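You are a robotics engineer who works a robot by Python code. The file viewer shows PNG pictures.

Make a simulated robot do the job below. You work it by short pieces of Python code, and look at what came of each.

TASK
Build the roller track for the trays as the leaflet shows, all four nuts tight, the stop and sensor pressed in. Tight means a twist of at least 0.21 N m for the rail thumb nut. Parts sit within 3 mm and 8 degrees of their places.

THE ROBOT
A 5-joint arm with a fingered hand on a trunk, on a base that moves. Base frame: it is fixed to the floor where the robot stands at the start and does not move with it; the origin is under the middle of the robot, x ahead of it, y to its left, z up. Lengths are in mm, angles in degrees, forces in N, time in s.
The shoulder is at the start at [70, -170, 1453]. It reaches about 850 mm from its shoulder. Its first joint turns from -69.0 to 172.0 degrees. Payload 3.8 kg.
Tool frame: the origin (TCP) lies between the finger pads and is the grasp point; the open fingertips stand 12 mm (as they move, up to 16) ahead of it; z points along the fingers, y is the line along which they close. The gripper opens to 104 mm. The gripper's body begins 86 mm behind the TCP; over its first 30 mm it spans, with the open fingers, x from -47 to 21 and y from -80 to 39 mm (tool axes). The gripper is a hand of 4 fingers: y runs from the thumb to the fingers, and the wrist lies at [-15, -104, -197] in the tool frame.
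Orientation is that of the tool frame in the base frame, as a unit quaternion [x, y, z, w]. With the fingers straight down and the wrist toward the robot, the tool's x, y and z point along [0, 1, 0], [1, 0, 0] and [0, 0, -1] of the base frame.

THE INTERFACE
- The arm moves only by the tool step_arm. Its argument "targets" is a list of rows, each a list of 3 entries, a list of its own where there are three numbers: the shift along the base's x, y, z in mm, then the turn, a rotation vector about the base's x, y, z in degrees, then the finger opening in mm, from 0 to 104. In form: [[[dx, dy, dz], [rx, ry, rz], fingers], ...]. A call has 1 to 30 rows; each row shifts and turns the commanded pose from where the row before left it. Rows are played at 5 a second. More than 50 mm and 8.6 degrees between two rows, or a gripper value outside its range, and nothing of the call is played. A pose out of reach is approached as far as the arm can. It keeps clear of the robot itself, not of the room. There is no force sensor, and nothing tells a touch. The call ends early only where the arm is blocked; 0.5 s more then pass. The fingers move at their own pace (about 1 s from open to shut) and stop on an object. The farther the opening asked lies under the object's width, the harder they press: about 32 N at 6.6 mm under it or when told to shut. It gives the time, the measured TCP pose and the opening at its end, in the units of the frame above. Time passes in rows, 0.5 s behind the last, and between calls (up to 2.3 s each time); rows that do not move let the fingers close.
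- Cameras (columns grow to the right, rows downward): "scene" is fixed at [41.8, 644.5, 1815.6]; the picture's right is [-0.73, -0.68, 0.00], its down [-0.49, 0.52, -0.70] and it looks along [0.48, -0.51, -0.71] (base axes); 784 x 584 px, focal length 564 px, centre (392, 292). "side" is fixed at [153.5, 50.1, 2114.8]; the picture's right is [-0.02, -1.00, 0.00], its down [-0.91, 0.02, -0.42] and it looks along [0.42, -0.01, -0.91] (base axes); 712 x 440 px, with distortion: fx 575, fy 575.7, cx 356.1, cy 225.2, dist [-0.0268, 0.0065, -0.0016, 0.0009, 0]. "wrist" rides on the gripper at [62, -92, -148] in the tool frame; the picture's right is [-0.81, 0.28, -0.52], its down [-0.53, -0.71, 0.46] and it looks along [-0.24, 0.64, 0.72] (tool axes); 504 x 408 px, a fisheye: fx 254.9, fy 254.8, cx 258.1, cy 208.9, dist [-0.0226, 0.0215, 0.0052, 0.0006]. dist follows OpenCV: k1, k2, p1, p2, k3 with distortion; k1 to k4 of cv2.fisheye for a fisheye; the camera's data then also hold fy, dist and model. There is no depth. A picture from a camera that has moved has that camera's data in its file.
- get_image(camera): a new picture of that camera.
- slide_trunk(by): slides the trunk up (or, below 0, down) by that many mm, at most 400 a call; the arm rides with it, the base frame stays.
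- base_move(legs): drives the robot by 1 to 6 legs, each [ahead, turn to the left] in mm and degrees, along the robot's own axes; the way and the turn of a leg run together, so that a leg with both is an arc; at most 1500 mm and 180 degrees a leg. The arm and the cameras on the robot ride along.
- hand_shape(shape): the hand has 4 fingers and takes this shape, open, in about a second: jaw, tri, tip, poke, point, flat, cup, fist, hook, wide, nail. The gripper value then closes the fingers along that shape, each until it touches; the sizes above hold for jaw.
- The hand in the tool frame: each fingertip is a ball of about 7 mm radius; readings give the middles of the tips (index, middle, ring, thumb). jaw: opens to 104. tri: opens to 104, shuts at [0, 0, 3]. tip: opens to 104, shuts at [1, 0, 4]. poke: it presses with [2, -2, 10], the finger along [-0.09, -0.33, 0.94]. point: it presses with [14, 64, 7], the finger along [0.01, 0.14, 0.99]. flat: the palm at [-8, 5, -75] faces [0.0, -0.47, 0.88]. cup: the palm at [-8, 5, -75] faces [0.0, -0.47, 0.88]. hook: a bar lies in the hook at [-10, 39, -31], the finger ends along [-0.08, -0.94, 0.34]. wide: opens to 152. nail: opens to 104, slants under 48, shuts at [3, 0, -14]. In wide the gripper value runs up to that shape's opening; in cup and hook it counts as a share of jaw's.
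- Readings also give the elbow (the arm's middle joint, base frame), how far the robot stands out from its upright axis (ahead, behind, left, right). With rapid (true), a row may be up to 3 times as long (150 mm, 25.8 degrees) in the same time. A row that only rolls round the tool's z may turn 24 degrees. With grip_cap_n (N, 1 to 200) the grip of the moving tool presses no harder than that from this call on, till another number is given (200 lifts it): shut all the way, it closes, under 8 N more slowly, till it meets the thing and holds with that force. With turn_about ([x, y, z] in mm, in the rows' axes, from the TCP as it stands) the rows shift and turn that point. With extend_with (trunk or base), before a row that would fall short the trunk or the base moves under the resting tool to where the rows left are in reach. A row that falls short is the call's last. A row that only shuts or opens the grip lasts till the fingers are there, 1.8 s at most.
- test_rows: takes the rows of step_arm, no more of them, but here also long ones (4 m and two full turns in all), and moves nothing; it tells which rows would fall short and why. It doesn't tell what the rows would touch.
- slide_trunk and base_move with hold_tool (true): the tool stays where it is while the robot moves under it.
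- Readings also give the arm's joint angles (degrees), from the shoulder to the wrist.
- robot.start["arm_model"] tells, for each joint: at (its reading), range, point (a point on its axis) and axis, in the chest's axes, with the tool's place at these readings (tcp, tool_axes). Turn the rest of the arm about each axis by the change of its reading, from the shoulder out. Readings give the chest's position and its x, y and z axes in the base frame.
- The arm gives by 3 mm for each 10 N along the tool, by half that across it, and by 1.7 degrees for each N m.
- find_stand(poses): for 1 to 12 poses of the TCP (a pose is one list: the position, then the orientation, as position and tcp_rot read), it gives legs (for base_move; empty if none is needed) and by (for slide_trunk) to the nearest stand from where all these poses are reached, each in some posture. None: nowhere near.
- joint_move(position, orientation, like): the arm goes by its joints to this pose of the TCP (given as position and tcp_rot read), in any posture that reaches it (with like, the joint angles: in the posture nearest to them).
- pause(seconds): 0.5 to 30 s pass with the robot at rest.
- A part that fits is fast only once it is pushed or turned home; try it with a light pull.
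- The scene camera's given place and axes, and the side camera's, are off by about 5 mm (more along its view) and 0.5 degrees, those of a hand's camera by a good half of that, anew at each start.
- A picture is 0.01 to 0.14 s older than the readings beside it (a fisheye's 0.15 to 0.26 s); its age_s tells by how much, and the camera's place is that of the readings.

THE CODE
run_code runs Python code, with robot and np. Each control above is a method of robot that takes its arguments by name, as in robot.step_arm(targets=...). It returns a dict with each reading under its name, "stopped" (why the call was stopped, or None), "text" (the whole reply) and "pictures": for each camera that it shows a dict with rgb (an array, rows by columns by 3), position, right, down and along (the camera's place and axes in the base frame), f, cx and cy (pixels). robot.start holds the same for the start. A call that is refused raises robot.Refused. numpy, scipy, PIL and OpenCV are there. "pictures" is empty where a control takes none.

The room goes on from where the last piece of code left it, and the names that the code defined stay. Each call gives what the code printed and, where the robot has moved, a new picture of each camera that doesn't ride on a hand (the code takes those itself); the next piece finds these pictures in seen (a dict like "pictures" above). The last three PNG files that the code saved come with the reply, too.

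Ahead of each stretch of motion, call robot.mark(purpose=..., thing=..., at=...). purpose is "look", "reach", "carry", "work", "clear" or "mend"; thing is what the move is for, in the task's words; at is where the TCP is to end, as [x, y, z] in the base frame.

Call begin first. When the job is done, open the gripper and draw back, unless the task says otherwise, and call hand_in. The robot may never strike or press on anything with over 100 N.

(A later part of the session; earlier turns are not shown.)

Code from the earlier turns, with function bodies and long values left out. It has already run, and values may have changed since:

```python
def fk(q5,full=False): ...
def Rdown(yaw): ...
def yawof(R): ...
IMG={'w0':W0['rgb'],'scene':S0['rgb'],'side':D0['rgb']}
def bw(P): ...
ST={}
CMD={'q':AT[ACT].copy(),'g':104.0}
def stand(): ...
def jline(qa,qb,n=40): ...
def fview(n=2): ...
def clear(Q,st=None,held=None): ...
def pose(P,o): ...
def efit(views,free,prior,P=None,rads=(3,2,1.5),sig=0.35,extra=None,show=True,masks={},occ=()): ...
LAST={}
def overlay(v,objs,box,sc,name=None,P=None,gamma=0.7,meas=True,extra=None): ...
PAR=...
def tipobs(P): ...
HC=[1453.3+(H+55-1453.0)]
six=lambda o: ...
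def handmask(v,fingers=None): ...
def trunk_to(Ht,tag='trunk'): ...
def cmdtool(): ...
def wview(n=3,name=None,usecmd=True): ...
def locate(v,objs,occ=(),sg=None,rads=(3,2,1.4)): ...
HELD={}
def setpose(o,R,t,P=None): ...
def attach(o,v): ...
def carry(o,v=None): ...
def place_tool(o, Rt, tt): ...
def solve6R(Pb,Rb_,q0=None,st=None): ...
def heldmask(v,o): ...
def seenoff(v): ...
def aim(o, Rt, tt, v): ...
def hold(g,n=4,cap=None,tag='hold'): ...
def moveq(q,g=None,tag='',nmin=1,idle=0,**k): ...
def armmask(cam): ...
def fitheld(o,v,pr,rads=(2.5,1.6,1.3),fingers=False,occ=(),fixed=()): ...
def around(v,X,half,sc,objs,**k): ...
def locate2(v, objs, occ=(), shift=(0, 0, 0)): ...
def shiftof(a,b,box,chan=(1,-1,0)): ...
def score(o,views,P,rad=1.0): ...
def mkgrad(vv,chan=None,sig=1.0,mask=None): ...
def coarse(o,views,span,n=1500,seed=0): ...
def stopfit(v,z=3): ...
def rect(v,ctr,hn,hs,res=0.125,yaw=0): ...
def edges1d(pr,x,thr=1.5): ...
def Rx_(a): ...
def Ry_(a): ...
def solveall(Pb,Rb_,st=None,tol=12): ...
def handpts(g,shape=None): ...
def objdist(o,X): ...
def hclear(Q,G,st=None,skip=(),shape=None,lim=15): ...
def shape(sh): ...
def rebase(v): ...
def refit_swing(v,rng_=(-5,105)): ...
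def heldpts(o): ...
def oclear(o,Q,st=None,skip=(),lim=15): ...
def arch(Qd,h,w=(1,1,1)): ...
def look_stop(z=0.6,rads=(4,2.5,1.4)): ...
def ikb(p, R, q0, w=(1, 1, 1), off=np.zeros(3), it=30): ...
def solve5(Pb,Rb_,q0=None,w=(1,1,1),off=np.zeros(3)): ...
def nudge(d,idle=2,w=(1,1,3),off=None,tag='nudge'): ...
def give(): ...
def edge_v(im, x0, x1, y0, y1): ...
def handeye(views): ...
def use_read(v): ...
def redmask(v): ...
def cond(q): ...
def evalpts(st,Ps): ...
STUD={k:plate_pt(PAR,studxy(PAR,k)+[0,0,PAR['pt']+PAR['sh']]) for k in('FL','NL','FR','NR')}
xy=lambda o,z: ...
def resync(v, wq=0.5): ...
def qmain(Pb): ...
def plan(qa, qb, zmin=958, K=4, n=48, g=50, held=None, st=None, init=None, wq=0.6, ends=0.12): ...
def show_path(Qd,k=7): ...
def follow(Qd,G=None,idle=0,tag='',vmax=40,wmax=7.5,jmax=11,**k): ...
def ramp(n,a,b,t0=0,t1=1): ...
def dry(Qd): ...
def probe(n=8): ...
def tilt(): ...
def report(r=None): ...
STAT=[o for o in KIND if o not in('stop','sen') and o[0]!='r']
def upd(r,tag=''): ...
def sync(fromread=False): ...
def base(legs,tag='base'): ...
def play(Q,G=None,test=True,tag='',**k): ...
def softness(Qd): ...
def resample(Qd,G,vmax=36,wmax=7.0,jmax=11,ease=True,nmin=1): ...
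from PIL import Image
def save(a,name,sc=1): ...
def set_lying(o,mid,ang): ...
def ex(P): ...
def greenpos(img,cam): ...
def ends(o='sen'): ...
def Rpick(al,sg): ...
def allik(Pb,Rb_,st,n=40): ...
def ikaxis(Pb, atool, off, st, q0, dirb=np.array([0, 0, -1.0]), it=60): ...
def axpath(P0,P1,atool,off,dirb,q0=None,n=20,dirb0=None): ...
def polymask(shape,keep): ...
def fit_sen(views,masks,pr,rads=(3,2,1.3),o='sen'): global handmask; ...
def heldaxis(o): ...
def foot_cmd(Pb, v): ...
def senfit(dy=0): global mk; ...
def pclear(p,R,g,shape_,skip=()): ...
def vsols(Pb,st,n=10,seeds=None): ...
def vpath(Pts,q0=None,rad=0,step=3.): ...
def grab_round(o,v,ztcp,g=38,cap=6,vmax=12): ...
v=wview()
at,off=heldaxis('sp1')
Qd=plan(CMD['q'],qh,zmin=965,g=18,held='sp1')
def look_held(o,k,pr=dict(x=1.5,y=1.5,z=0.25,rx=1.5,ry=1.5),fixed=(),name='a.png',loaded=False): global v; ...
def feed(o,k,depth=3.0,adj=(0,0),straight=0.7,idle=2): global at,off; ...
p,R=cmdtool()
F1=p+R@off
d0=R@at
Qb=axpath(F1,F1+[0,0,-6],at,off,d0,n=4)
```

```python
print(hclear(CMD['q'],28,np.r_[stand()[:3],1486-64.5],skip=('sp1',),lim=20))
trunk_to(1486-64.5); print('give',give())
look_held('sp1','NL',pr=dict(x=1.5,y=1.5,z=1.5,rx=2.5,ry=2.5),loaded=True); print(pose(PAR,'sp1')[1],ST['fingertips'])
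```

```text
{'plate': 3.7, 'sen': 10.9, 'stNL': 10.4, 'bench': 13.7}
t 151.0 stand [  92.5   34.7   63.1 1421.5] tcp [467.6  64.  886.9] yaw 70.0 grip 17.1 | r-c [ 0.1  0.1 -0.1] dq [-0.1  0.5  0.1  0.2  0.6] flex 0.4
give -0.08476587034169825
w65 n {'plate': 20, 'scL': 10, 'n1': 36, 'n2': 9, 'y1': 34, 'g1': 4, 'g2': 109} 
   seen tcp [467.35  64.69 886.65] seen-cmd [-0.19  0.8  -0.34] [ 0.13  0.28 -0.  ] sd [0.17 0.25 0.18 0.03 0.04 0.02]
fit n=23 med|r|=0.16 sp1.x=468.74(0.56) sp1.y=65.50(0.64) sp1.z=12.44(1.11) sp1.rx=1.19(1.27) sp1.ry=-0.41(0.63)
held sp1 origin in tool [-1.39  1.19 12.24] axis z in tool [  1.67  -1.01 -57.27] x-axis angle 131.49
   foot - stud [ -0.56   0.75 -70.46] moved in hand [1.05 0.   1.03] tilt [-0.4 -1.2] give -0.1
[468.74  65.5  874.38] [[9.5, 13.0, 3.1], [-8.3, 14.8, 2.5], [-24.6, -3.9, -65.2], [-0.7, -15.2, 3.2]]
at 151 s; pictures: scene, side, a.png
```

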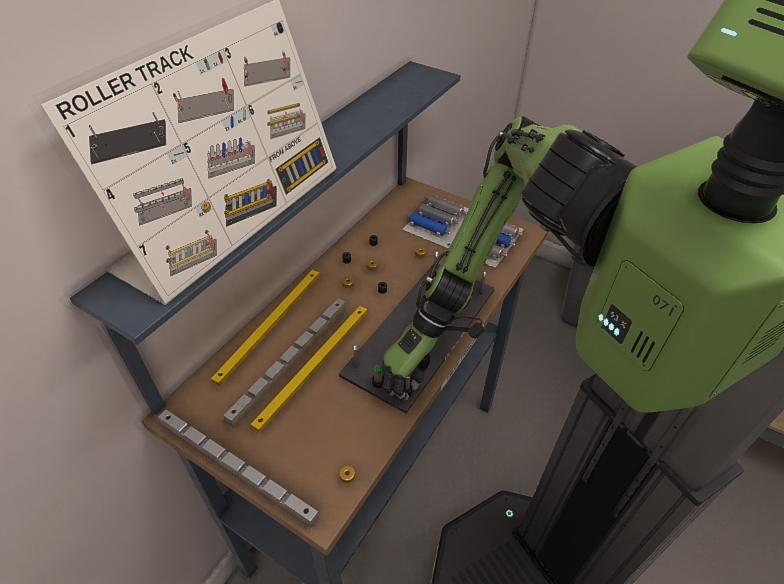

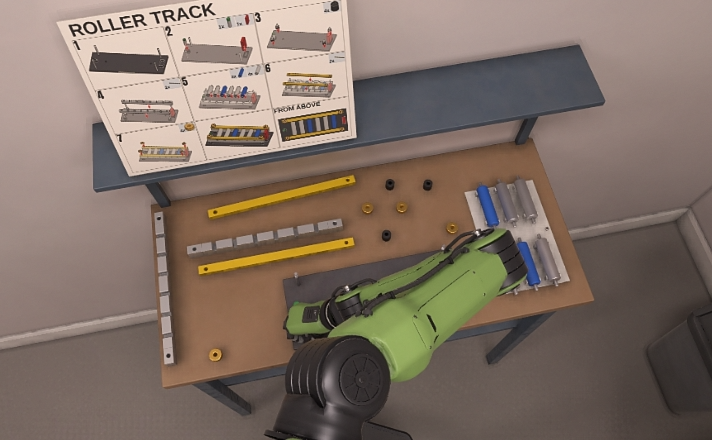

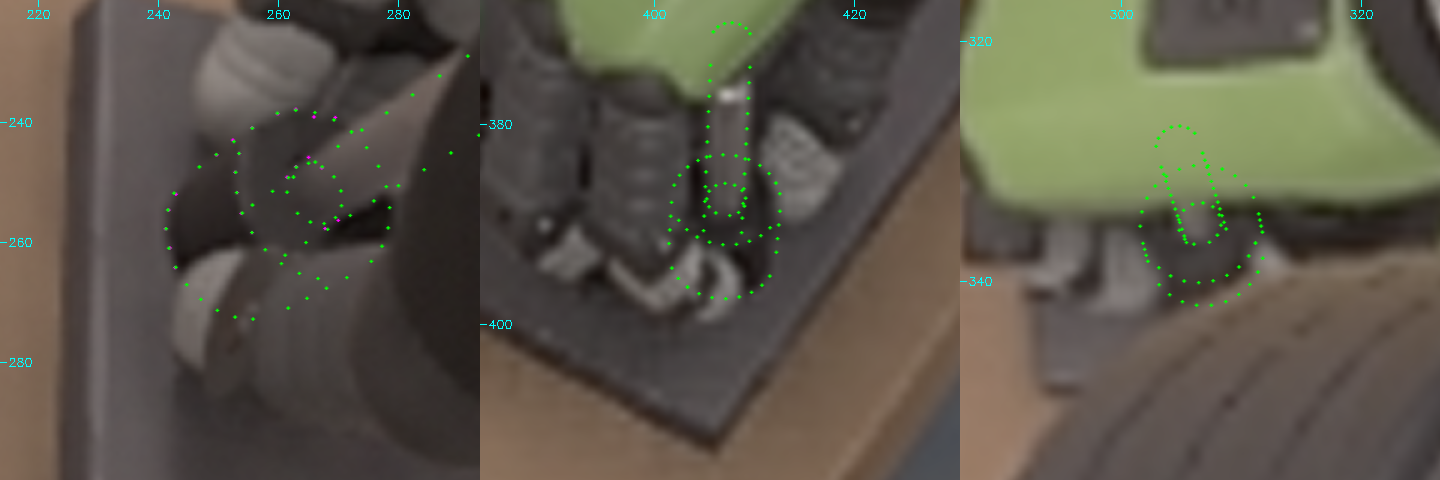

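```python
setpose('sp1',np.eye(3),np.r_[STUD['NL'][:2],871.93]); HELD.pop('sp1'); STAT.append('sp1')
c0=stand()[:2]
for hd in(10,15,18,20,23):
    print('--- heading',hd)
    for o in('sp2','sp3','sp4'):
        row=[]
        for H in(1300,1340,1380,1410):
            Pb=np.r_[xy(o,0)[:2],876]; st=[c0[0],c0[1],hd,H]
            for q in vsols(Pb,st)[:1]: row.append('H%d yaw%.0f %s %s'%(H,yawof(fk(q)[1])+hd,q.round().astype(int).tolist(),clear(q,st).get('shelf','')))
        print(o,' | '.join(row))
    for k in('FL','FR','NR'):
        row=[]
        for H in(1340,1380,1410):
            Pb=np.r_[STUD[k][:2],886]; st=[c0[0],c0[1],hd,H]
            for q in vsols(Pb,st):
                yaw=(yawof(fk(q)[1])+hd+180)%360-180; row.append('H%d yaw%.0f c%.0f s%.1f %s'%(H,yaw,min(pclear(Pb,Rdown(yaw),28,'tri',skip=('st'+k,)).values()),softness([q])[0],q.round().astype(int).tolist()))
        print(k,' | '.join(row))
```

```text
--- heading 10
sp2 H1300 yaw-16 [12, 17, 102, -80, 28]  | H1340 yaw-14 [10, 16, 96, -72, 26]  | H1380 yaw-13 [9, 15, 89, -64, 25]  | H1410 yaw-11 [9, 14, 83, -58, 23] 
sp3 H1300 yaw-19 [35, 17, 64, -66, 23] 49 | H1340 yaw-18 [35, 16, 56, -58, 22] 49 | H1380 yaw-16 [36, 15, 46, -48, 21] 49 | H1410 yaw-15 [40, 15, 34, -39, 19] 49
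sp4 H1300 yaw-34 [33, 25, 64, -68, 36] 52 | H1340 yaw-32 [33, 24, 56, -59, 34] 53 | H1380 yaw-29 [34, 22, 46, -50, 32] 53 | H1410 yaw-27 [37, 22, 35, -40, 29] 54
FL H1340 yaw29 c21 s1.3 [5, -13, 106, -76, -21] | H1380 yaw27 c20 s1.3 [3, -12, 99, -67, -20] | H1380 yaw-171 c-1 s0.3 [50, -12, 23, -110, -168] | H1410 yaw26 c19 s1.3 [3, -11, 94, -61, -19]
FR H1340 yaw-40 c9 s1.1 [-4, 31, 109, -83, 58] | H1380 yaw-35 c11 s1.2 [-5, 29, 102, -72, 54] | H1410 yaw-31 c12 s1.2 [-6, 28, 97, -65, 51]
NR H1340 yaw-37 c-11 s0.8 [-30, 42, 128, -79, 74] | H1380 yaw-26 c-11 s0.9 [-32, 40, 120, -64, 65] | H1410 yaw-21 c-10 s0.9 [-32, 37, 114, -55, 59]
--- heading 15
sp2 H1300 yaw-22 [8, 23, 104, -83, 40]  | H1340 yaw-19 [6, 22, 99, -75, 38]  | H1380 yaw-16 [5, 20, 92, -66, 35]  | H1410 yaw-14 [5, 19, 86, -59, 33] 
sp3 H1300 yaw-25 [31, 23, 68, -69, 33] 49 | H1340 yaw-23 [31, 22, 61, -61, 32] 49 | H1380 yaw-21 [32, 21, 51, -52, 30] 49 | H1410 yaw-19 [34, 20, 42, -43, 28] 49
sp4 H1300 yaw-41 [29, 30, 66, -72, 47] 50 | H1340 yaw-38 [29, 29, 59, -63, 45] 51 | H1380 yaw-35 [29, 27, 50, -54, 42] 52 | H1410 yaw-32 [32, 26, 41, -45, 39] 53
FL H1340 yaw25 c19 s1.3 [3, -7, 109, -76, -12] | H1380 yaw24 c18 s1.3 [1, -7, 102, -68, -11] | H1410 yaw24 c18 s1.3 [1, -6, 97, -61, -11]
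FR H1340 yaw-51 c6 s1.1 [-7, 36, 109, -90, 75] | H1380 yaw-42 c8 s1.1 [-10, 35, 104, -76, 68] | H1410 yaw-36 c10 s1.1 [-11, 33, 99, -67, 63]
NR H1340 yaw-45 c-9 s0.7 [-34, 47, 129, -84, 91] | H1380 yaw-12 c-11 s0.7 [-44, 55, 120, -49, 75] | H1410 yaw-12 c-11 s0.9 [-41, 47, 114, -46, 67]
--- heading 18
sp2 H1300 yaw-26 [6, 27, 105, -85, 48]  | H1340 yaw-23 [4, 25, 100, -76, 45]  | H1380 yaw-19 [3, 24, 93, -67, 42]  | H1410 yaw-17 [3, 23, 88, -60, 40] 
sp3 H1300 yaw-29 [29, 26, 70, -71, 40] 48 | H1340 yaw-26 [29, 25, 63, -63, 38] 48 | H1380 yaw-24 [29, 24, 54, -54, 36] 49 | H1410 yaw-22 [31, 23, 45, -46, 33] 49
sp4 H1300 yaw-47 [27, 33, 67, -75, 54] 49 | H1340 yaw-43 [26, 32, 61, -66, 52] 50 | H1380 yaw-39 [27, 30, 52, -56, 49] 51 | H1410 yaw-36 [29, 29, 43, -47, 45] 52
FL H1340 yaw23 c17 s1.3 [2, -4, 111, -76, -7] | H1380 yaw23 c17 s1.3 [0, -4, 104, -68, -6] | H1410 yaw23 c17 s1.3 [0, -3, 99, -62, -6]
FR H1340 yaw-63 c4 s1.2 [-6, 37, 108, -97, 87] | H1380 yaw-49 c6 s1.1 [-11, 37, 104, -81, 78] | H1410 yaw-40 c9 s1.1 [-13, 36, 99, -70, 72]
NR H1340 yaw-31 c-11 s0.5 [-49, 63, 129, -69, 102] | H1380 yaw46 c-3 s1.0 [-60, 79, 104, 3, 56] | H1410 yaw6 c-11 s0.9 [-49, 57, 110, -29, 66]
--- heading 20
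sp2 H1300 yaw-30 [5, 29, 106, -87, 53]  | H1340 yaw-25 [2, 28, 101, -78, 50]  | H1380 yaw-21 [1, 26, 94, -68, 47]  | H1410 yaw-18 [1, 25, 89, -61, 44] 
sp3 H1300 yaw-32 [28, 28, 71, -73, 44] 48 | H1340 yaw-29 [27, 27, 64, -65, 42] 48 | H1380 yaw-26 [27, 26, 55, -55, 40] 49 | H1410 yaw-24 [29, 25, 47, -47, 37] 49
sp4 H1300 yaw-51 [26, 35, 67, -77, 60] 48 | H1340 yaw-47 [25, 34, 61, -68, 57] 49 | H1380 yaw-42 [25, 32, 53, -58, 53] 50 | H1410 yaw-38 [27, 31, 45, -49, 50] 51
FL H1340 yaw22 c17 s1.3 [1, -2, 112, -76, -3] | H1380 yaw22 c17 s1.3 [-1, -1, 105, -68, -2] | H1410 yaw22 c17 s1.3 [-1, -1, 100, -62, -2]
FR H1340 yaw-79 c3 s1.2 [-3, 37, 104, -107, 99] | H1380 yaw-57 c5 s1.1 [-11, 38, 103, -86, 86] | H1410 yaw-44 c8 s1.1 [-15, 38, 99, -72, 78]
NR H1340 yaw-34 c-11 s0.4 [-51, 65, 129, -72, 109] | H1380 yaw-90 c18 s1.2 [-22, 35, 115, -110, 119] | H1380 yaw59 c0 s1.0 [-63, 83, 100, 13, 49] | H1410 yaw24 c-11 s1.0 [-54, 64, 105, -13, 61] | H1410 yaw-103 c23 s1.3 [-17, 30, 106, -111, 126]
--- heading 23
sp2 H1300 yaw-36 [3, 32, 107, -91, 62]  | H1340 yaw-30 [0, 31, 102, -80, 59]  | H1380 yaw-24 [-1, 29, 95, -70, 54]  | H1410 yaw-21 [-2, 28, 90, -62, 51] 
sp3 H1300 yaw-37 [26, 31, 71, -76, 51] 47 | H1340 yaw-33 [25, 30, 65, -67, 49] 48 | H1380 yaw-30 [25, 29, 57, -57, 46] 48 | H1410 yaw-27 [26, 27, 49, -49, 43] 48
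sp4 H1300 yaw-59 [25, 38, 66, -81, 68] 47 | H1340 yaw-53 [23, 37, 61, -72, 65] 47 | H1380 yaw-47 [23, 35, 54, -61, 61] 49 | H1410 yaw-43 [24, 34, 46, -52, 57] 50
FL H1340 yaw20 c16 s1.3 [-1, 2, 114, -76, 3] | H1380 yaw21 c16 s1.3 [-2, 2, 107, -68, 3] | H1410 yaw21 c16 s1.3 [-3, 2, 102, -62, 3]
FR H1340 yaw44 c-4 s1.0 [-55, 90, 93, 9, 73] | H1340 yaw2 c-8 s0.5 [-54, 88, 108, -31, 105] | H1410 yaw-56 c5 s1.1 [-15, 38, 99, -80, 91] | H1410 yaw-104 c-5 s1.3 [3, 32, 83, -107, 120]
NR H1340 yaw-37 c-11 s0.4 [-57, 70, 130, -73, 121] | H1380 yaw-65 c5 s0.9 [-36, 44, 121, -92, 112] | H1410 yaw43 c-5 s1.0 [-59, 70, 99, 3, 53] | H1410 yaw-87 c16 s1.2 [-26, 35, 111, -102, 121]
at 151 s; pictures: none, as the robot has not moved
```

```python
def letgo(o,g=30,H=None):
    p,R=cmdtool(); robot.mark(purpose='clear',thing=o,at=bw(p+[0,0,70]).round(0).tolist())
    play([CMD['q']]*2,[g,g],tag='release')
    if H: trunk_to(H)
letgo('spacer',30,1487)
robot.mark(purpose='reach',thing='spacer',at=bw(np.r_[xy('sp2',0)[:2],876]).round(0).tolist())
stn=np.r_[stand()[:2],21,1487]
qh=vsols(np.r_[xy('sp2',0)[:2],972],stn)[0]; print(qh)
p,R=cmdtool(); Q1=axpath(p,p+[0,0,12],np.array([0,0,1.]),np.zeros(3),R[:,2],n=4)
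Q2=plan(Q1[-1],qh,zmin=962,g=34); Qd=np.vstack([Q1,Q2[1:]]); show_path(Qd); print(hclear(Qd,32,lim=20),clear(Qd),softness(Qd).min())
sts=np.array([np.r_[stand()[:2],h,1487] for h in np.linspace(63,21,30)]); print(hclear(np.tile(qh,(30,1)),38,sts,lim=30),clear(np.tile(qh,(30,1)),sts))
```

```text
t 152.3 stand [  92.8   35.    63.1 1421.5] tcp [468.4  63.7 886.3] yaw 69.9 grip 31.1 | r-c [ 1.2  0.1 -0.7] dq [ 0.   0.2 -0.2  0.5  0.4] flex -0.1
t 153.7 stand [  92.9   34.9   63.1 1487. ] tcp [468.3  63.4 950.1] yaw 70.2 grip 31.0 | r-c [ 1.2 -0.2 -2.4] dq [-0.5  1.2  0.4  0.1  1.3] flex -0.2
[  0.03  26.67  92.66 -66.06  48.25]
[[467, 64, 952], [484, 92, 971], [514, 127, 973], [550, 165, 972], [582, 202, 971], [616, 240, 971], [652, 281, 972]]
{'stNL': 12.4} {'shelf': 89} 0.8741652510847541
{} {'shelf': 55, 'leaf': 82}
at 154 s; pictures: scene, side
```

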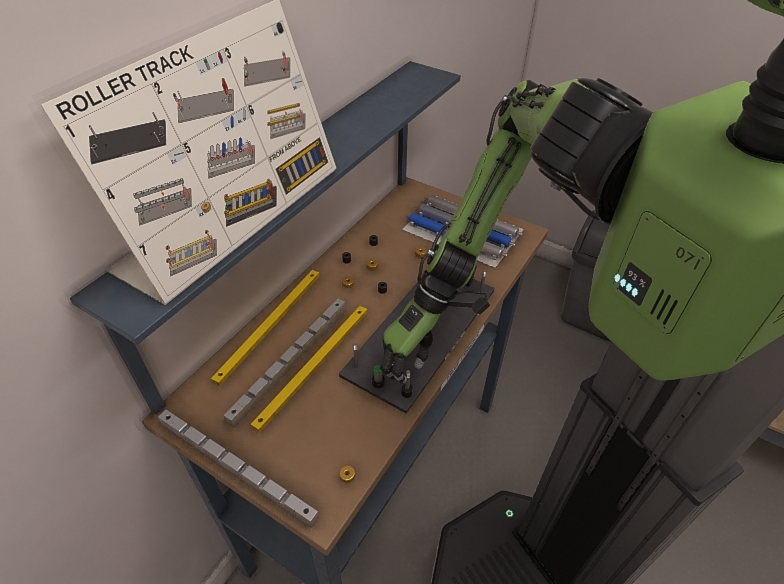

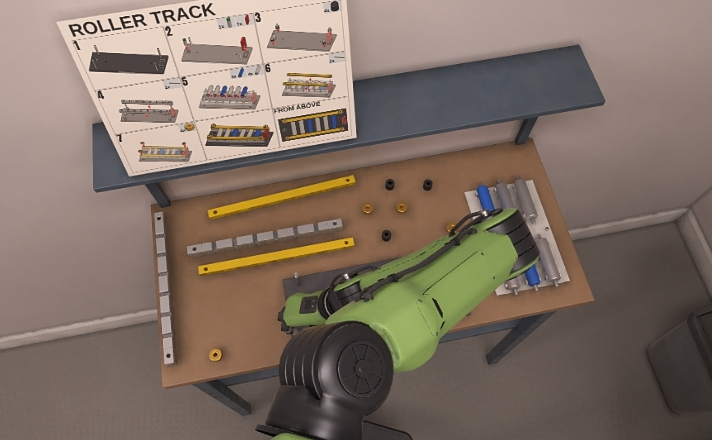

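```python
p,R=cmdtool(); Q1=axpath(p,p+[0,0,16],np.array([0,0,1.]),np.zeros(3),R[:,2],n=4); print(Q1[-1])
sts=np.array([np.r_[stand()[:2],h,1487] for h in np.linspace(63,21,30)]); print(hclear(np.tile(Q1[-1],(30,1)),31,sts,lim=30),clear(np.tile(Q1[-1],(30,1)),sts))
print(vsols(np.r_[xy('sp2',0)[:2],876],stn))
follow(Q1,tag='rise')
base([(0,21-stand()[2])])
qh=vsols(np.r_[xy('sp2',0)[:2],912],stand())[0]; print(qh)
Qd=plan(CMD['q'],qh,zmin=960,g=38,ends=0.22); show_path(Qd,10); print(hclear(Qd,38,lim=25),clear(Qd),softness(Qd).min())
```

```text
[-61.1   56.8  116.64 -13.68  43.88]
{'stNL': 13.2} {}
[array([  2.66,  22.03,  70.65, -43.01,  38.52])]
t 154.7 stand [  92.8   34.8   63.1 1487. ] tcp [468.1  64.2 968.8] yaw 79.1 grip 31.0 | r-c [0.9 0.6 0.3] dq [ 0.1  0.2 -0.2  0.3  0.5] flex 0.3
sync [ 1.5 -0.3 -0.7] off sheet [ 1.2 -1.2 -0.7]
t 157.2 stand [  93.    34.6   20.9 1487. ] tcp [ 392.3 -196.   968.7] yaw 37.0 grip 31.0 | r-c [ 1.2 -0.1  1. ] dq [ 0.1  0.3 -0.3  0.4  0.5] flex -0.2
[  0.85  23.73  80.03 -51.71  41.98]
[[390, -195, 968], [420, -190, 969], [449, -186, 969], [479, -182, 970], [510, -177, 974], [549, -172, 978], [582, -168, 977], [613, -165, 968], [643, -162, 949], [672, -158, 912]]
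{'sp2': 24.7} {'bench': 73} 0.8993546621152605
at 157 s; pictures: scene, side
```

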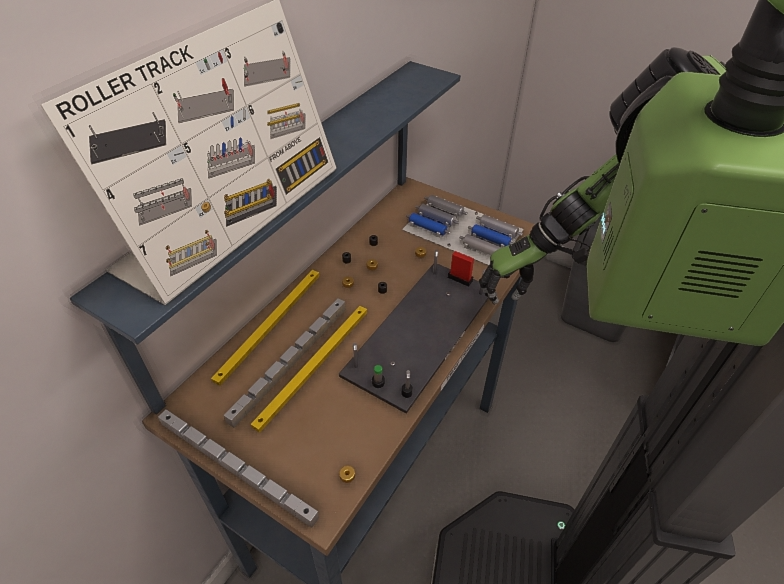

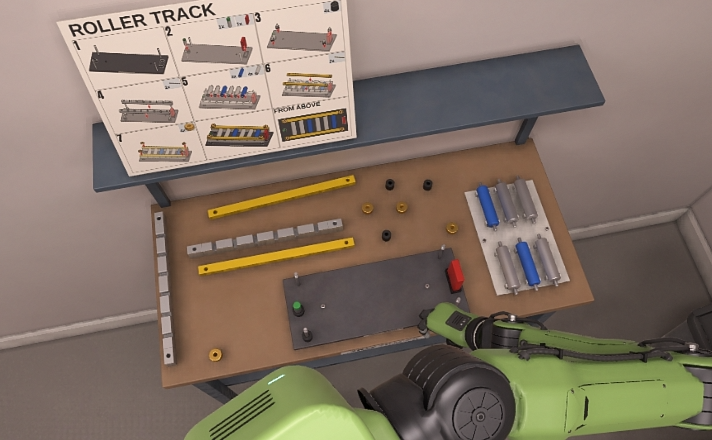

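```python
fview(3); IMG['scene_free2']=IMG['scene_now']; IMG['side_free2']=IMG['side_now']
follow(Qd,ramp(len(Qd),31,38,0,0.3),idle=1,tag='over sp2')
def look_part(o,name='a.png',half=40):
    global v
    if o in STAT: STAT.remove(o)
    v=wview(); locate(v,STAT,occ=(o,)); t0=pose(PAR,o)[1]
    efit({v:[o]},[o+'.x',o+'.y'],{o+'.x':3,o+'.y':3},rads=(3,2,1.4)); t=pose(PAR,o)[1]; n=sum(len(m[0]) for m in LAST['M'][v].values())
    print(o,'moved',(t-t0).round(2),n); around(v,t+[0,0,8],half,8,[o],name=name)
    return np.linalg.norm(t-t0)<2.0 and n>20
def held_on_pick(o,name='b.png'):
    global v
    v=wview(); locate(v,STAT,occ=(o,)); fitheld(o,v,dict(x=2,y=2,z=0.2,rx=1,ry=1)); attach(o,v); around(v,pose(PAR,o)[1]+[0,0,10],30,10,[o],name=name)
if look_part('sp2'):
    grab_round('sp2',v,PAR['zb']+14.1); held_on_pick('sp2')
```

```text
t 160.3 stand [  93.    34.6   20.9 1487. ] tcp [ 674.2 -158.7  914.1] yaw -15.3 grip 38.6 | r-c [ 1.7 -1.1  2.1] dq [-0.1  0.3  0.2  0.   0.4] flex 0.1
w66 n {'plate': 23, 'slot': 6, 'stFR': 26, 'n2': 41, 'sp3': 29, 'n4': 31, 'y1': 35, 'y2': 76, 'g1': 40, 'stop': 5} 
   seen tcp [ 673.73 -158.13  912.66] seen-cmd [ 1.2  -0.47  0.66] [ 0.16 -0.27 -0.13] sd [0.17 0.14 0.09 0.03 0.04 0.02]
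fit n=40 med|r|=0.15 sp2.x=672.64(0.09) sp2.y=-157.47(0.09)
sp2 moved [0.1  0.19 0.  ] 40
{'sp2': 6.7, 'bench': 2.2}
t 162.8 stand [  93.    34.6   20.9 1487. ] tcp [ 669.  -157.5  874.2] yaw -12.2 grip 28.0 | r-c [-0.8 -1.8 -1.2] dq [-0.1  0.1  0.3 -0.3  0.4] flex 0.1
t 164.1 stand [  93.    34.6   20.9 1487. ] tcp [ 669.  -157.7  874.3] yaw -12.5 grip 14.5 | r-c [-0.7 -2.  -1.1] dq [-0.1  0.1  0.3 -0.3  0.4] flex 0.1
tips [[8.8, 14.2, 3.8], [-8.5, 14.2, 4.0], [-25.7, -7.3, -56.9], [0.2, -15.4, 2.5]]
t 164.8 stand [  93.    34.6   20.9 1487. ] tcp [ 669.2 -157.7  874.4] yaw -12.3 grip 13.6 | r-c [-0.5 -2.  -1. ] dq [-0.1  0.2  0.3 -0.3  0.4] flex 0.1
tips [[8.8, 14.2, 3.8], [-7.9, 14.3, 5.0], [-24.6, -5.9, -61.5], [0.2, -15.4, 2.5]]
w67 n {'plate': 18, 'slot': 3, 'stFR': 20, 'n2': 41, 'sp3': 14, 'n4': 7, 'y1': 44, 'y2': 73, 'g1': 39} 
   seen tcp [ 669.8  -156.03  875.68] seen-cmd [ 0.08 -0.33  0.3 ] [ 0.15 -0.07 -0.21] sd [0.16 0.12 0.1  0.03 0.04 0.02]
fit n=28 med|r|=0.17 sp2.x=670.93(0.24) sp2.y=-156.98(0.19) sp2.z=0.03(0.20) sp2.rx=-0.02(0.56) sp2.ry=0.04(0.79)
held sp2 origin in tool [-0.72  1.31 13.71] axis z in tool [  0.18   0.07 -57.3 ] x-axis angle 77.79
at 165 s; pictures: scene, side, a.png, b.png
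```

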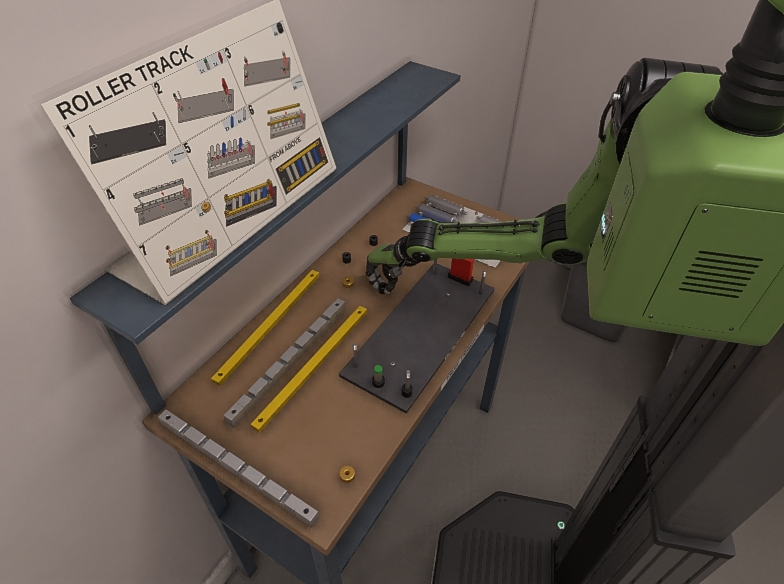

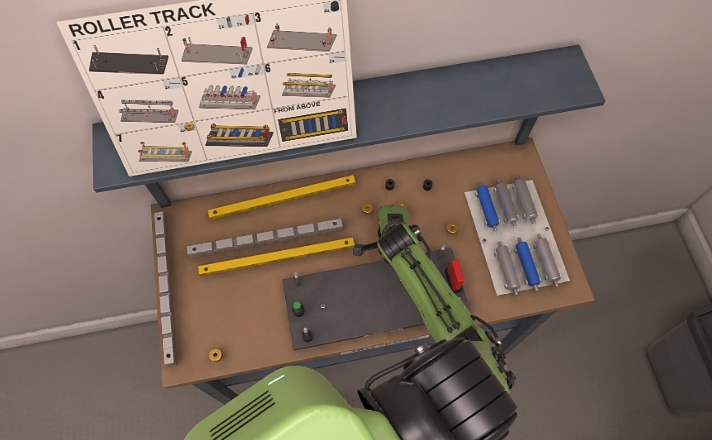

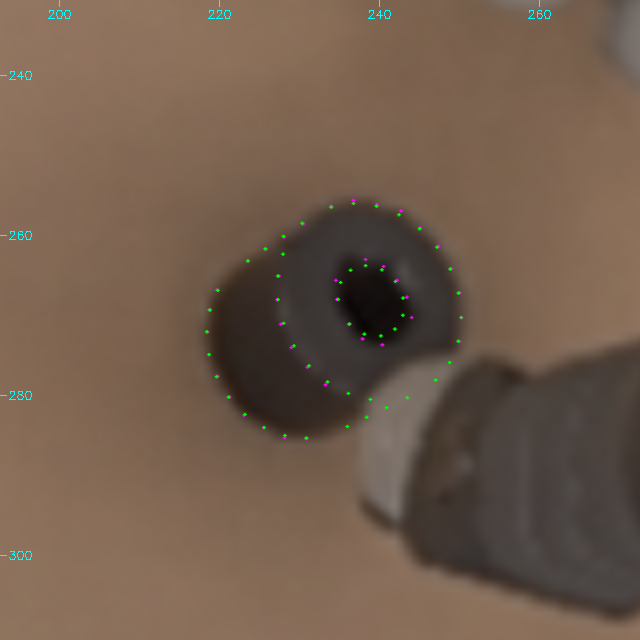

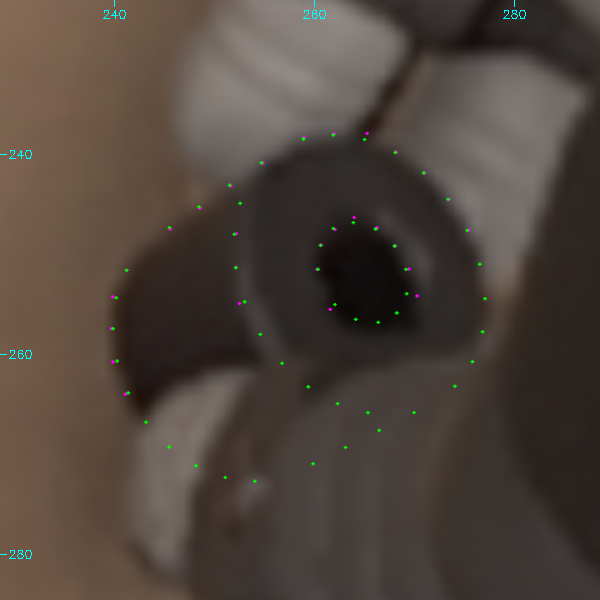

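```python
PAR['sphr']=4.3
EZ=np.array([0,0,1.]); DN=np.array([0,0,-1.])
def carry_to(o,k,seed=None,lift=15,zt=950.,zmin=955,ends=0.2,dry=False,first=None):
    global at,off,Qd
    at,off=heldaxis(o); st=stand(); p,R=cmdtool()
    seed=vsols(np.r_[STUD[k][:2],zt+14],st)[0] if seed is None else seed
    qh,ok=ikaxis(np.r_[STUD[k][:2],zt],EZ,off,st,seed); assert ok
    Q1=axpath(p,p+[0,0,lift],EZ,np.zeros(3),R[:,2],n=5) if first is None else first
    qa,ok=ikaxis(np.r_[STUD[k][:2],zt+5],EZ,off,st,qh)
    Q2=plan(Q1[-1],qa,zmin=zmin,g=18,held=o,ends=ends); Qd=np.vstack([Q1,Q2[1:],jline(qa,qh,4)[1:]]); show_path(Qd,9)
    print(qh.round(),hclear(Qd[5:],18,skip=(o,),lim=15),oclear(o,Qd[5:],lim=15),clear(Qd),'soft %.2f'%softness(Qd).min())
    if not dry: follow(Qd,idle=2,tag='over '+k)
robot.mark(purpose='carry',thing='spacer',at=bw(np.r_[STUD['FL'][:2],886]).round(0).tolist())
carry_to('sp2','FL')
look_held('sp2','FL')
```

```text
[[670, -156, 875], [674, -145, 913], [671, -109, 965], [658, -77, 984], [642, -45, 983], [629, -17, 977], [615, 15, 972], [601, 47, 971], [592, 65, 964]]
[ -2.  -1. 101. -62.  -1.] {'stFL': 13.1} {'stFL': 8.6} {'shelf': 81, 'bench': 37} soft 1.25
t 167.4 stand [  93.    34.6   20.9 1487. ] tcp [593.   64.8 962.2] yaw 21.1 grip 13.6 | r-c [ 1.4  0.  -1.5] dq [ 0.   0.1 -0.1  0.2  0.5] flex -0.1
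w68 n {'plate': 39, 'sock': 28, 'scL': 10, 'stFL': 15, 'stNL': 26, 'n1': 27, 'n2': 33, 'n3': 44, 'sp4': 24, 'n4': 21, 'y1': 82, 'y2': 47, 'g1': 61, 'g2': 96, 'sen': 31, 'sp1': 33} 
   seen tcp [592.7   63.29 963.15] seen-cmd [ 1.07 -1.52 -0.56] [ 0.21 -0.03 -0.35] sd [0.11 0.12 0.06 0.02 0.02 0.01]
fit n=33 med|r|=0.23 sp2.x=594.00(0.29) sp2.y=63.34(0.19) sp2.z=87.56(0.24) sp2.rx=0.03(0.71) sp2.ry=0.60(0.76)
held sp2 origin in tool [-0.47  1.21 13.65] axis z in tool [ -0.06   0.65 -57.29] x-axis angle 77.79
   foot - stud [ 0.9  -1.28  4.66] moved in hand [-0.18  0.2   0.05] tilt [ 0.6 -0. ] give -1.5
at 167 s; pictures: scene, side, a.png
```

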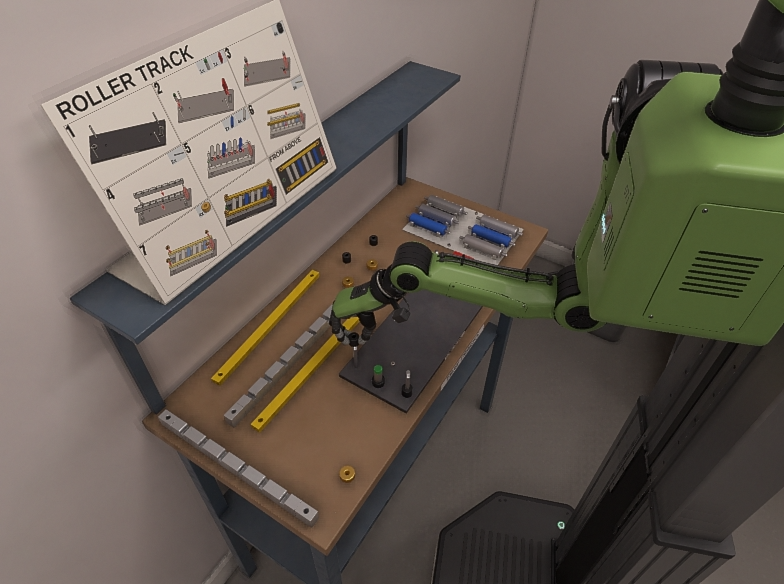

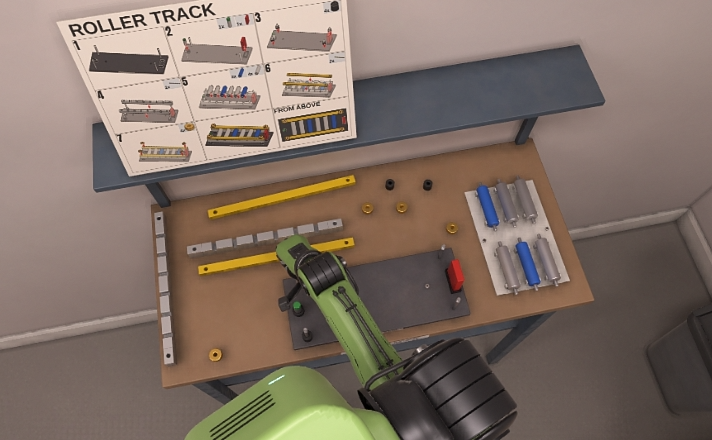

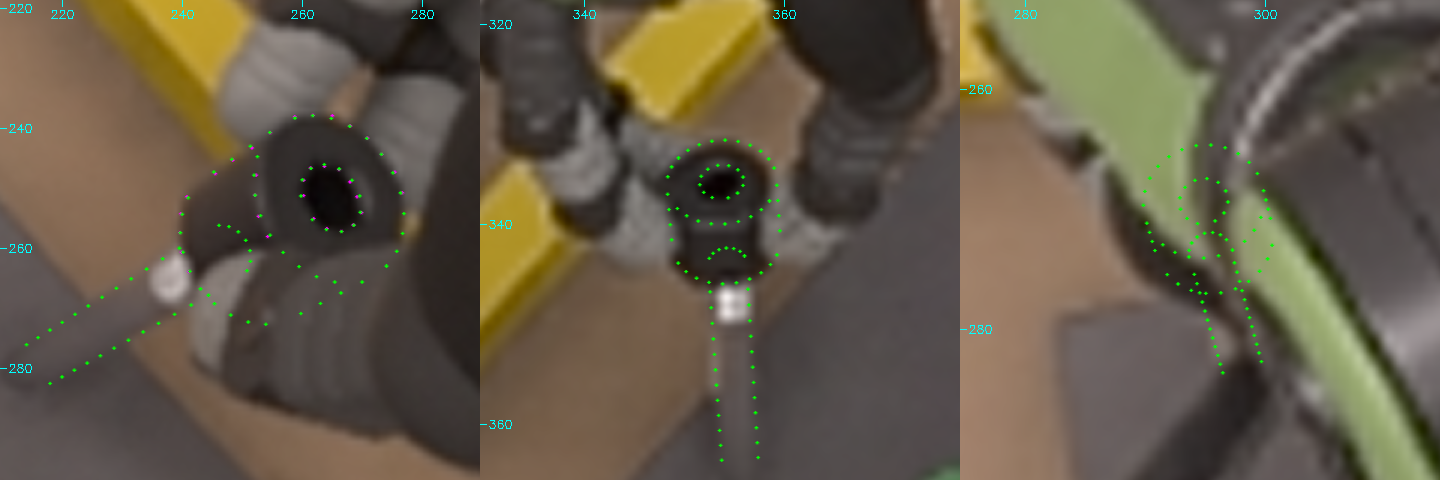

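```python
look_held('sp2','FL',fixed=('scene',))
feed('sp2','FL',depth=6,straight=0.3)
look_held('sp2','FL',pr=dict(x=1.5,y=1.5,z=1.5,rx=2.5,ry=2.5),loaded=True)
```

```text
w69 n {'plate': 39, 'sock': 28, 'scL': 10, 'stFL': 15, 'stNL': 26, 'n1': 27, 'n2': 34, 'n3': 44, 'sp4': 24, 'n4': 21, 'y1': 82, 'y2': 47, 'g1': 63, 'g2': 96, 'sen': 31, 'sp1': 33} 
   seen tcp [592.7   63.31 963.16] seen-cmd [ 1.08 -1.51 -0.55] [ 0.21 -0.02 -0.35] sd [0.11 0.12 0.06 0.02 0.02 0.01]
fit n=33 med|r|=0.23 sp2.x=593.90(0.29) sp2.y=63.36(0.20) sp2.z=87.63(0.24) sp2.rx=0.07(0.73) sp2.ry=0.77(0.76)
fit n=56 med|r|=0.30 sp2.x=593.94(0.28) sp2.y=63.55(0.19) sp2.z=87.53(0.23) sp2.rx=0.69(0.72) sp2.ry=1.26(0.78)
   n {'w69': 33, 'scene_now': 23}
held sp2 origin in tool [-0.27  1.22 13.69] axis z in tool [ -0.91   1.03 -57.28] x-axis angle 77.78
   foot - stud [ 0.84 -1.08  4.63] moved in hand [-0.06  0.19 -0.04] tilt [ 1.3 -0.7] give -1.5
t 169.0 stand [  93.    34.6   20.9 1487. ] tcp [591.5  65.1 953.7] yaw 22.1 grip 13.5 | r-c [ 0.8 -0.8  0.6] dq [ 0.1  0.1  0.2 -0.3  0.2] flex 0.0
w70 n {'plate': 37, 'sock': 28, 'scL': 10, 'stFL': 13, 'stNL': 26, 'n1': 29, 'n2': 21, 'n3': 43, 'sp4': 15, 'n4': 11, 'y1': 82, 'y2': 44, 'g1': 61, 'g2': 94, 'sen': 32, 'sp1': 34} 
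   seen tcp [591.24  65.92 954.23] seen-cmd [0.54 0.   1.16] [ 0.09  0.16 -0.06] sd [0.11 0.12 0.06 0.02 0.02 0.01]
fit n=30 med|r|=0.27 sp2.x=592.17(0.71) sp2.y=65.48(0.20) sp2.z=78.67(0.86) sp2.rx=-0.51(0.81) sp2.ry=3.09(0.95)
held sp2 origin in tool [-0.72  0.65 13.62] axis z in tool [ -0.88   3.23 -57.2 ] x-axis angle 77.75
   foot - stud [-0.94  0.86 -4.23] moved in hand [-0.36 -0.63  0.07] tilt [3.1 0.5] give 0.6
at 169 s; pictures: scene, side, a.png
```

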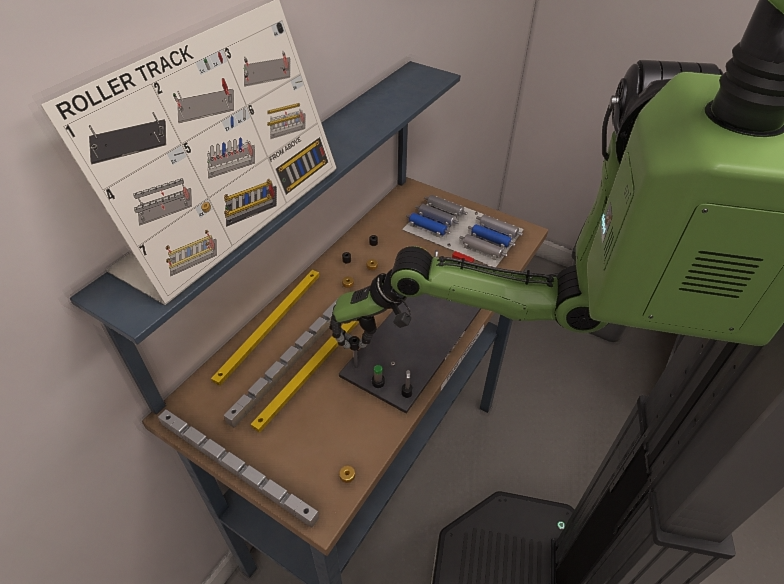

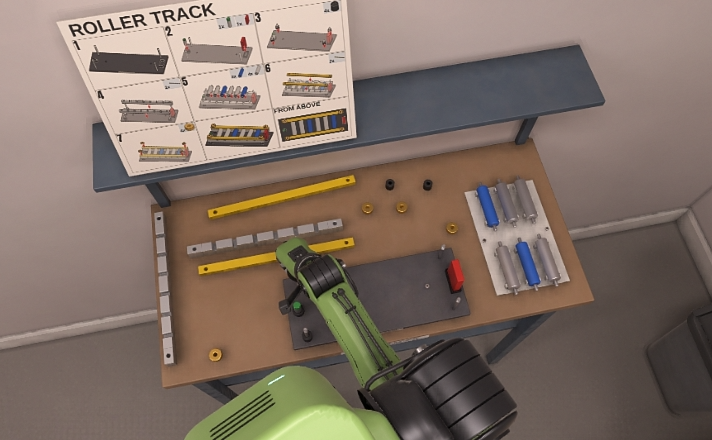

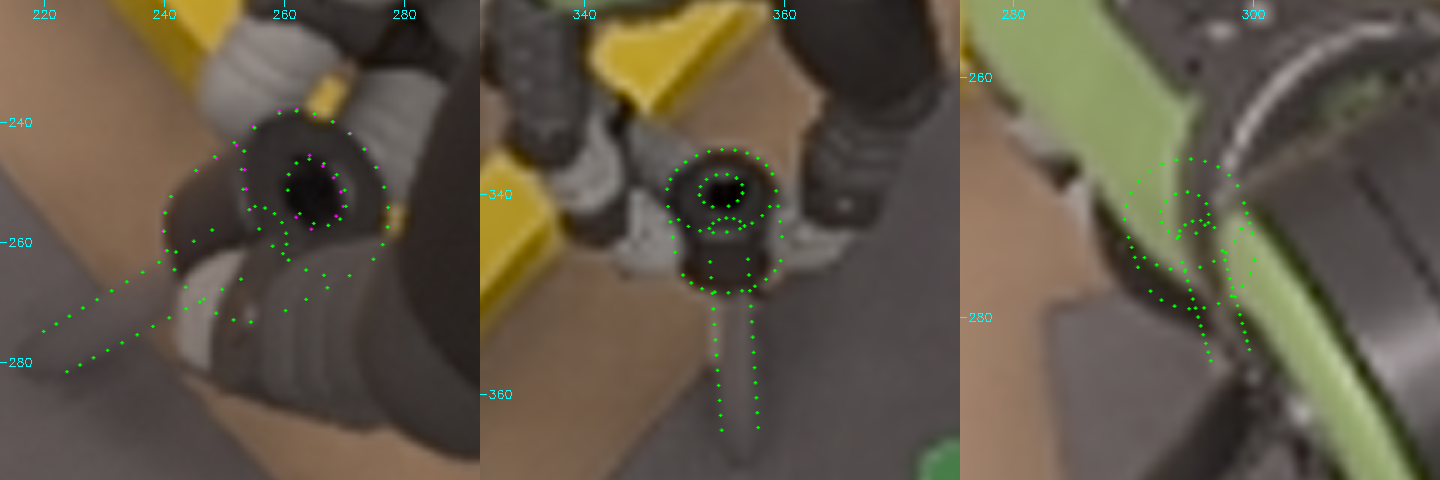

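```python
def slide_down(o,k,zfoot=872.3,g=28):
    z=pose(PAR,o)[1][2]; H=HC[0]-(z-zfoot); print(hclear(CMD['q'],g,np.r_[stand()[:3],H],skip=(o,),lim=15))
    trunk_to(H); look_held(o,k,pr=dict(x=1.5,y=1.5,z=1.5,rx=2.5,ry=2.5),loaded=True); print(pose(PAR,o)[1])
slide_down('sp2','FL')
```

```text
{'plate': 1.5, 'sen': 13.6, 'stFL': 10.1, 'bench': 11.5}
t 170.4 stand [  92.6   34.7   21.  1418.7] tcp [591.5  64.8 886.7] yaw 22.2 grip 12.6 | r-c [ 0.8 -1.1  1.9] dq [-0.   0.1  0.4 -0.4  0.2] flex 0.3
w71 n {'plate': 30, 'sock': 29, 'scL': 10, 'stNL': 17, 'n1': 4, 'n4': 10, 'y1': 76, 'y2': 49, 'g1': 56, 'g2': 83, 'sen': 28, 'sp1': 33} 
   seen tcp [591.07  66.13 887.11] seen-cmd [0.38 0.21 2.35] [ 0.16 -0.03 -0.11] sd [0.08 0.09 0.07 0.02 0.02 0.02]
fit n=27 med|r|=0.18 sp2.x=592.14(0.77) sp2.y=65.63(0.22) sp2.z=13.16(0.98) sp2.rx=-0.24(0.86) sp2.ry=-0.16(0.83)
held sp2 origin in tool [-0.83  0.71 12.02] axis z in tool [  0.09   0.32 -57.3 ] x-axis angle 77.79
   foot - stud [ -0.97   1.   -69.74] moved in hand [ 0.09 -0.08  1.6 ] tilt [-0.2  0.2] give 1.9
[592.14  65.63 875.1 ]
at 170 s; pictures: scene, side, a.png
```

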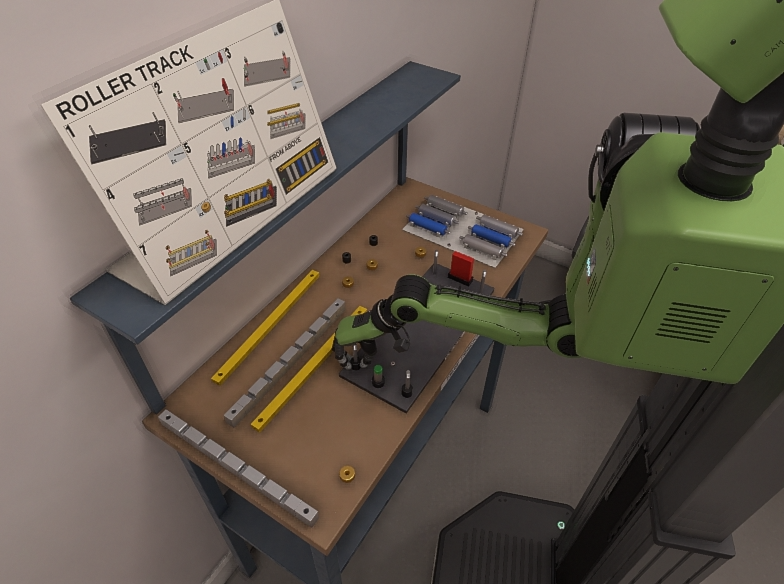

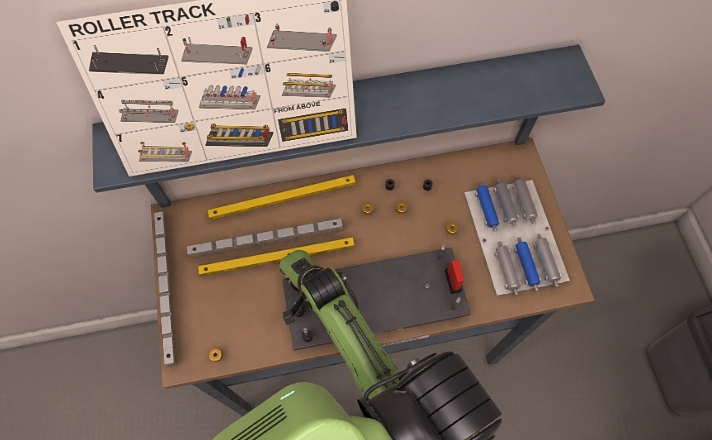

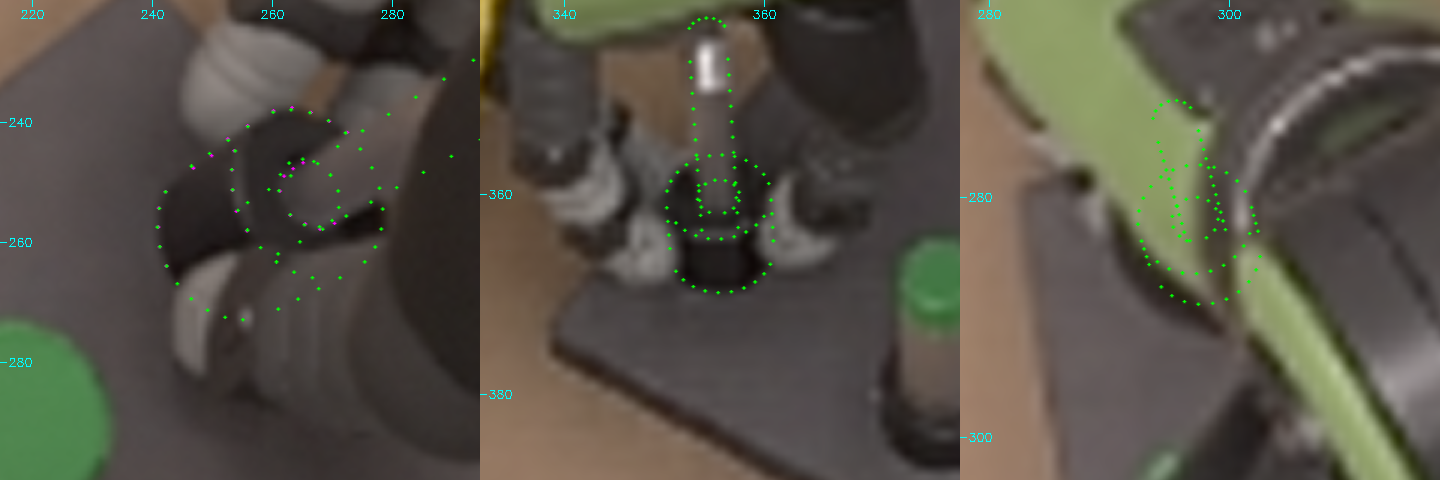

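```python
def seated(o,k,z=871.93):
    setpose(o,np.eye(3),np.r_[STUD[k][:2],z]); HELD.pop(o,None)
    if o not in STAT: STAT.append(o)
seated('sp2','FL')
p,R=cmdtool(); Q1=axpath(p,p+[0,0,78],EZ,np.zeros(3),R[:,2],n=14)
qh=vsols(np.r_[xy('sp3',0)[:2]+[-6,3],908],stand())[0]; print(qh)
Q2=plan(Q1[-1],qh,zmin=900,g=38); Qd=np.vstack([Q1,Q2[1:]]); show_path(Qd,12); G=ramp(len(Qd),29,38,0.3,0.5); print(hclear(Qd[12:],G[12:],lim=20),hclear(Q1,29,lim=20),clear(Qd))
```

```text
[ 25.22  26.26  57.03 -55.4   41.72]
[[591, 66, 885], [591, 66, 915], [591, 66, 945], [605, 51, 958], [628, 25, 951], [655, -7, 942], [678, -35, 936], [705, -69, 929], [726, -97, 924], [751, -132, 916], [772, -161, 911], [798, -193, 908]]
{'stFL': 12.5, 'sp3': 17.4} {'plate': 1.5, 'sock': 16.0, 'sen': 13.5, 'stFL': 10.5, 'sp2': 3.6, 'bench': 11.5} {'shelf': 19, 'wall': 34, 'bench': 46, 'leaf': 67}
at 170 s; pictures: none, as the robot has not moved
```

```python
qh=vsols(np.r_[xy('sp3',0)[:2]+[-3,1],902],stand())[0]
Q2=plan(Q1[-1],qh,zmin=897,g=38); Qd=np.vstack([Q1,Q2[1:]]); G=ramp(len(Qd),29,38,0.3,0.5); print(hclear(Qd[12:],G[12:],lim=20),clear(Qd))
letgo('spacer',29)
robot.mark(purpose='reach',thing='spacer',at=bw(np.r_[xy('sp3',0)[:2],876]).round(0).tolist())
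follow(Qd,G,idle=1,tag='over sp3')
if look_part('sp3'):
    grab_round('sp3',v,PAR['zb']+14.1); held_on_pick('sp3')
```

```text
{'stFL': 12.5, 'sp3': 12.9} {'shelf': 24, 'wall': 31, 'bench': 46, 'leaf': 72}
t 172.5 stand [  92.6   34.7   21.  1418.7] tcp [591.3  66.5 883.9] yaw 22.2 grip 29.2 | r-c [ 1.   0.4 -0.9] dq [-0.   0.  -0.   0.   0.2] flex 0.0
t 175.5 stand [  92.5   34.7   21.  1418.7] tcp [ 800.  -194.5  901. ] yaw -26.2 grip 37.3 | r-c [-1.1  0.9 -1. ] dq [-0.  -0.1  0.  -0.2  0.2] flex -0.1
w72 n {'n2': 30, 'n3': 23, 'sp4': 7, 'n4': 20, 'y2': 42, 'g1': 8} 
   seen tcp [ 801.42 -193.71  901.55] seen-cmd [ 0.25  1.65 -0.45] [0.1  0.01 0.03] sd [0.26 0.21 0.2  0.06 0.06 0.04]
fit n=47 med|r|=0.29 sp3.x=804.65(0.08) sp3.y=-196.88(0.09)
sp3 moved [ 0.49 -0.52  0.  ] 47
{'sp3': 7.5, 'bench': 3.3}
t 177.5 stand [  92.5   34.7   21.  1418.7] tcp [ 802.8 -196.2  877.3] yaw -24.4 grip 30.5 | r-c [-0.1  0.7  0.8] dq [-0.5  0.   0.9 -0.3  0.7] flex 0.0
t 179.0 stand [  92.5   34.7   21.  1418.7] tcp [ 802.9 -196.3  877.3] yaw -24.4 grip 15.1 | r-c [-0.   0.6  0.8] dq [-0.5  0.   0.8 -0.3  0.7] flex 0.1
tips [[9.2, 14.7, 4.4], [-9.3, 13.3, 3.8], [-25.4, -7.2, -60.5], [0.6, -16.8, 3.2]]
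t 179.7 stand [  92.5   34.7   21.  1418.7] tcp [ 802.9 -196.5  877.3] yaw -24.4 grip 15.7 | r-c [-0.1  0.4  0.8] dq [-0.5  0.   0.8 -0.3  0.7] flex 0.1
tips [[9.2, 14.7, 4.4], [-8.7, 13.3, 4.3], [-25.2, -3.8, -64.2], [0.6, -16.8, 3.2]]
w73 n {'n2': 38, 'n3': 25, 'sp4': 27, 'n4': 17, 'y2': 40, 'g1': 5} 
   seen tcp [ 803.89 -195.91  876.53] seen-cmd [0.94 1.03 0.04] [ 0.15 -0.11 -0.3 ] sd [0.19 0.18 0.13 0.06 0.05 0.03]
fit n=33 med|r|=0.20 sp3.x=804.60(0.23) sp3.y=-196.06(0.19) sp3.z=0.05(0.20) sp3.rx=-0.84(0.52) sp3.ry=-0.14(0.70)
held sp3 origin in tool [ 0.11  0.7  14.54] axis z in tool [  0.89  -0.44 -57.29] x-axis angle 65.65
at 180 s; pictures: scene, side, a.png, b.png
```

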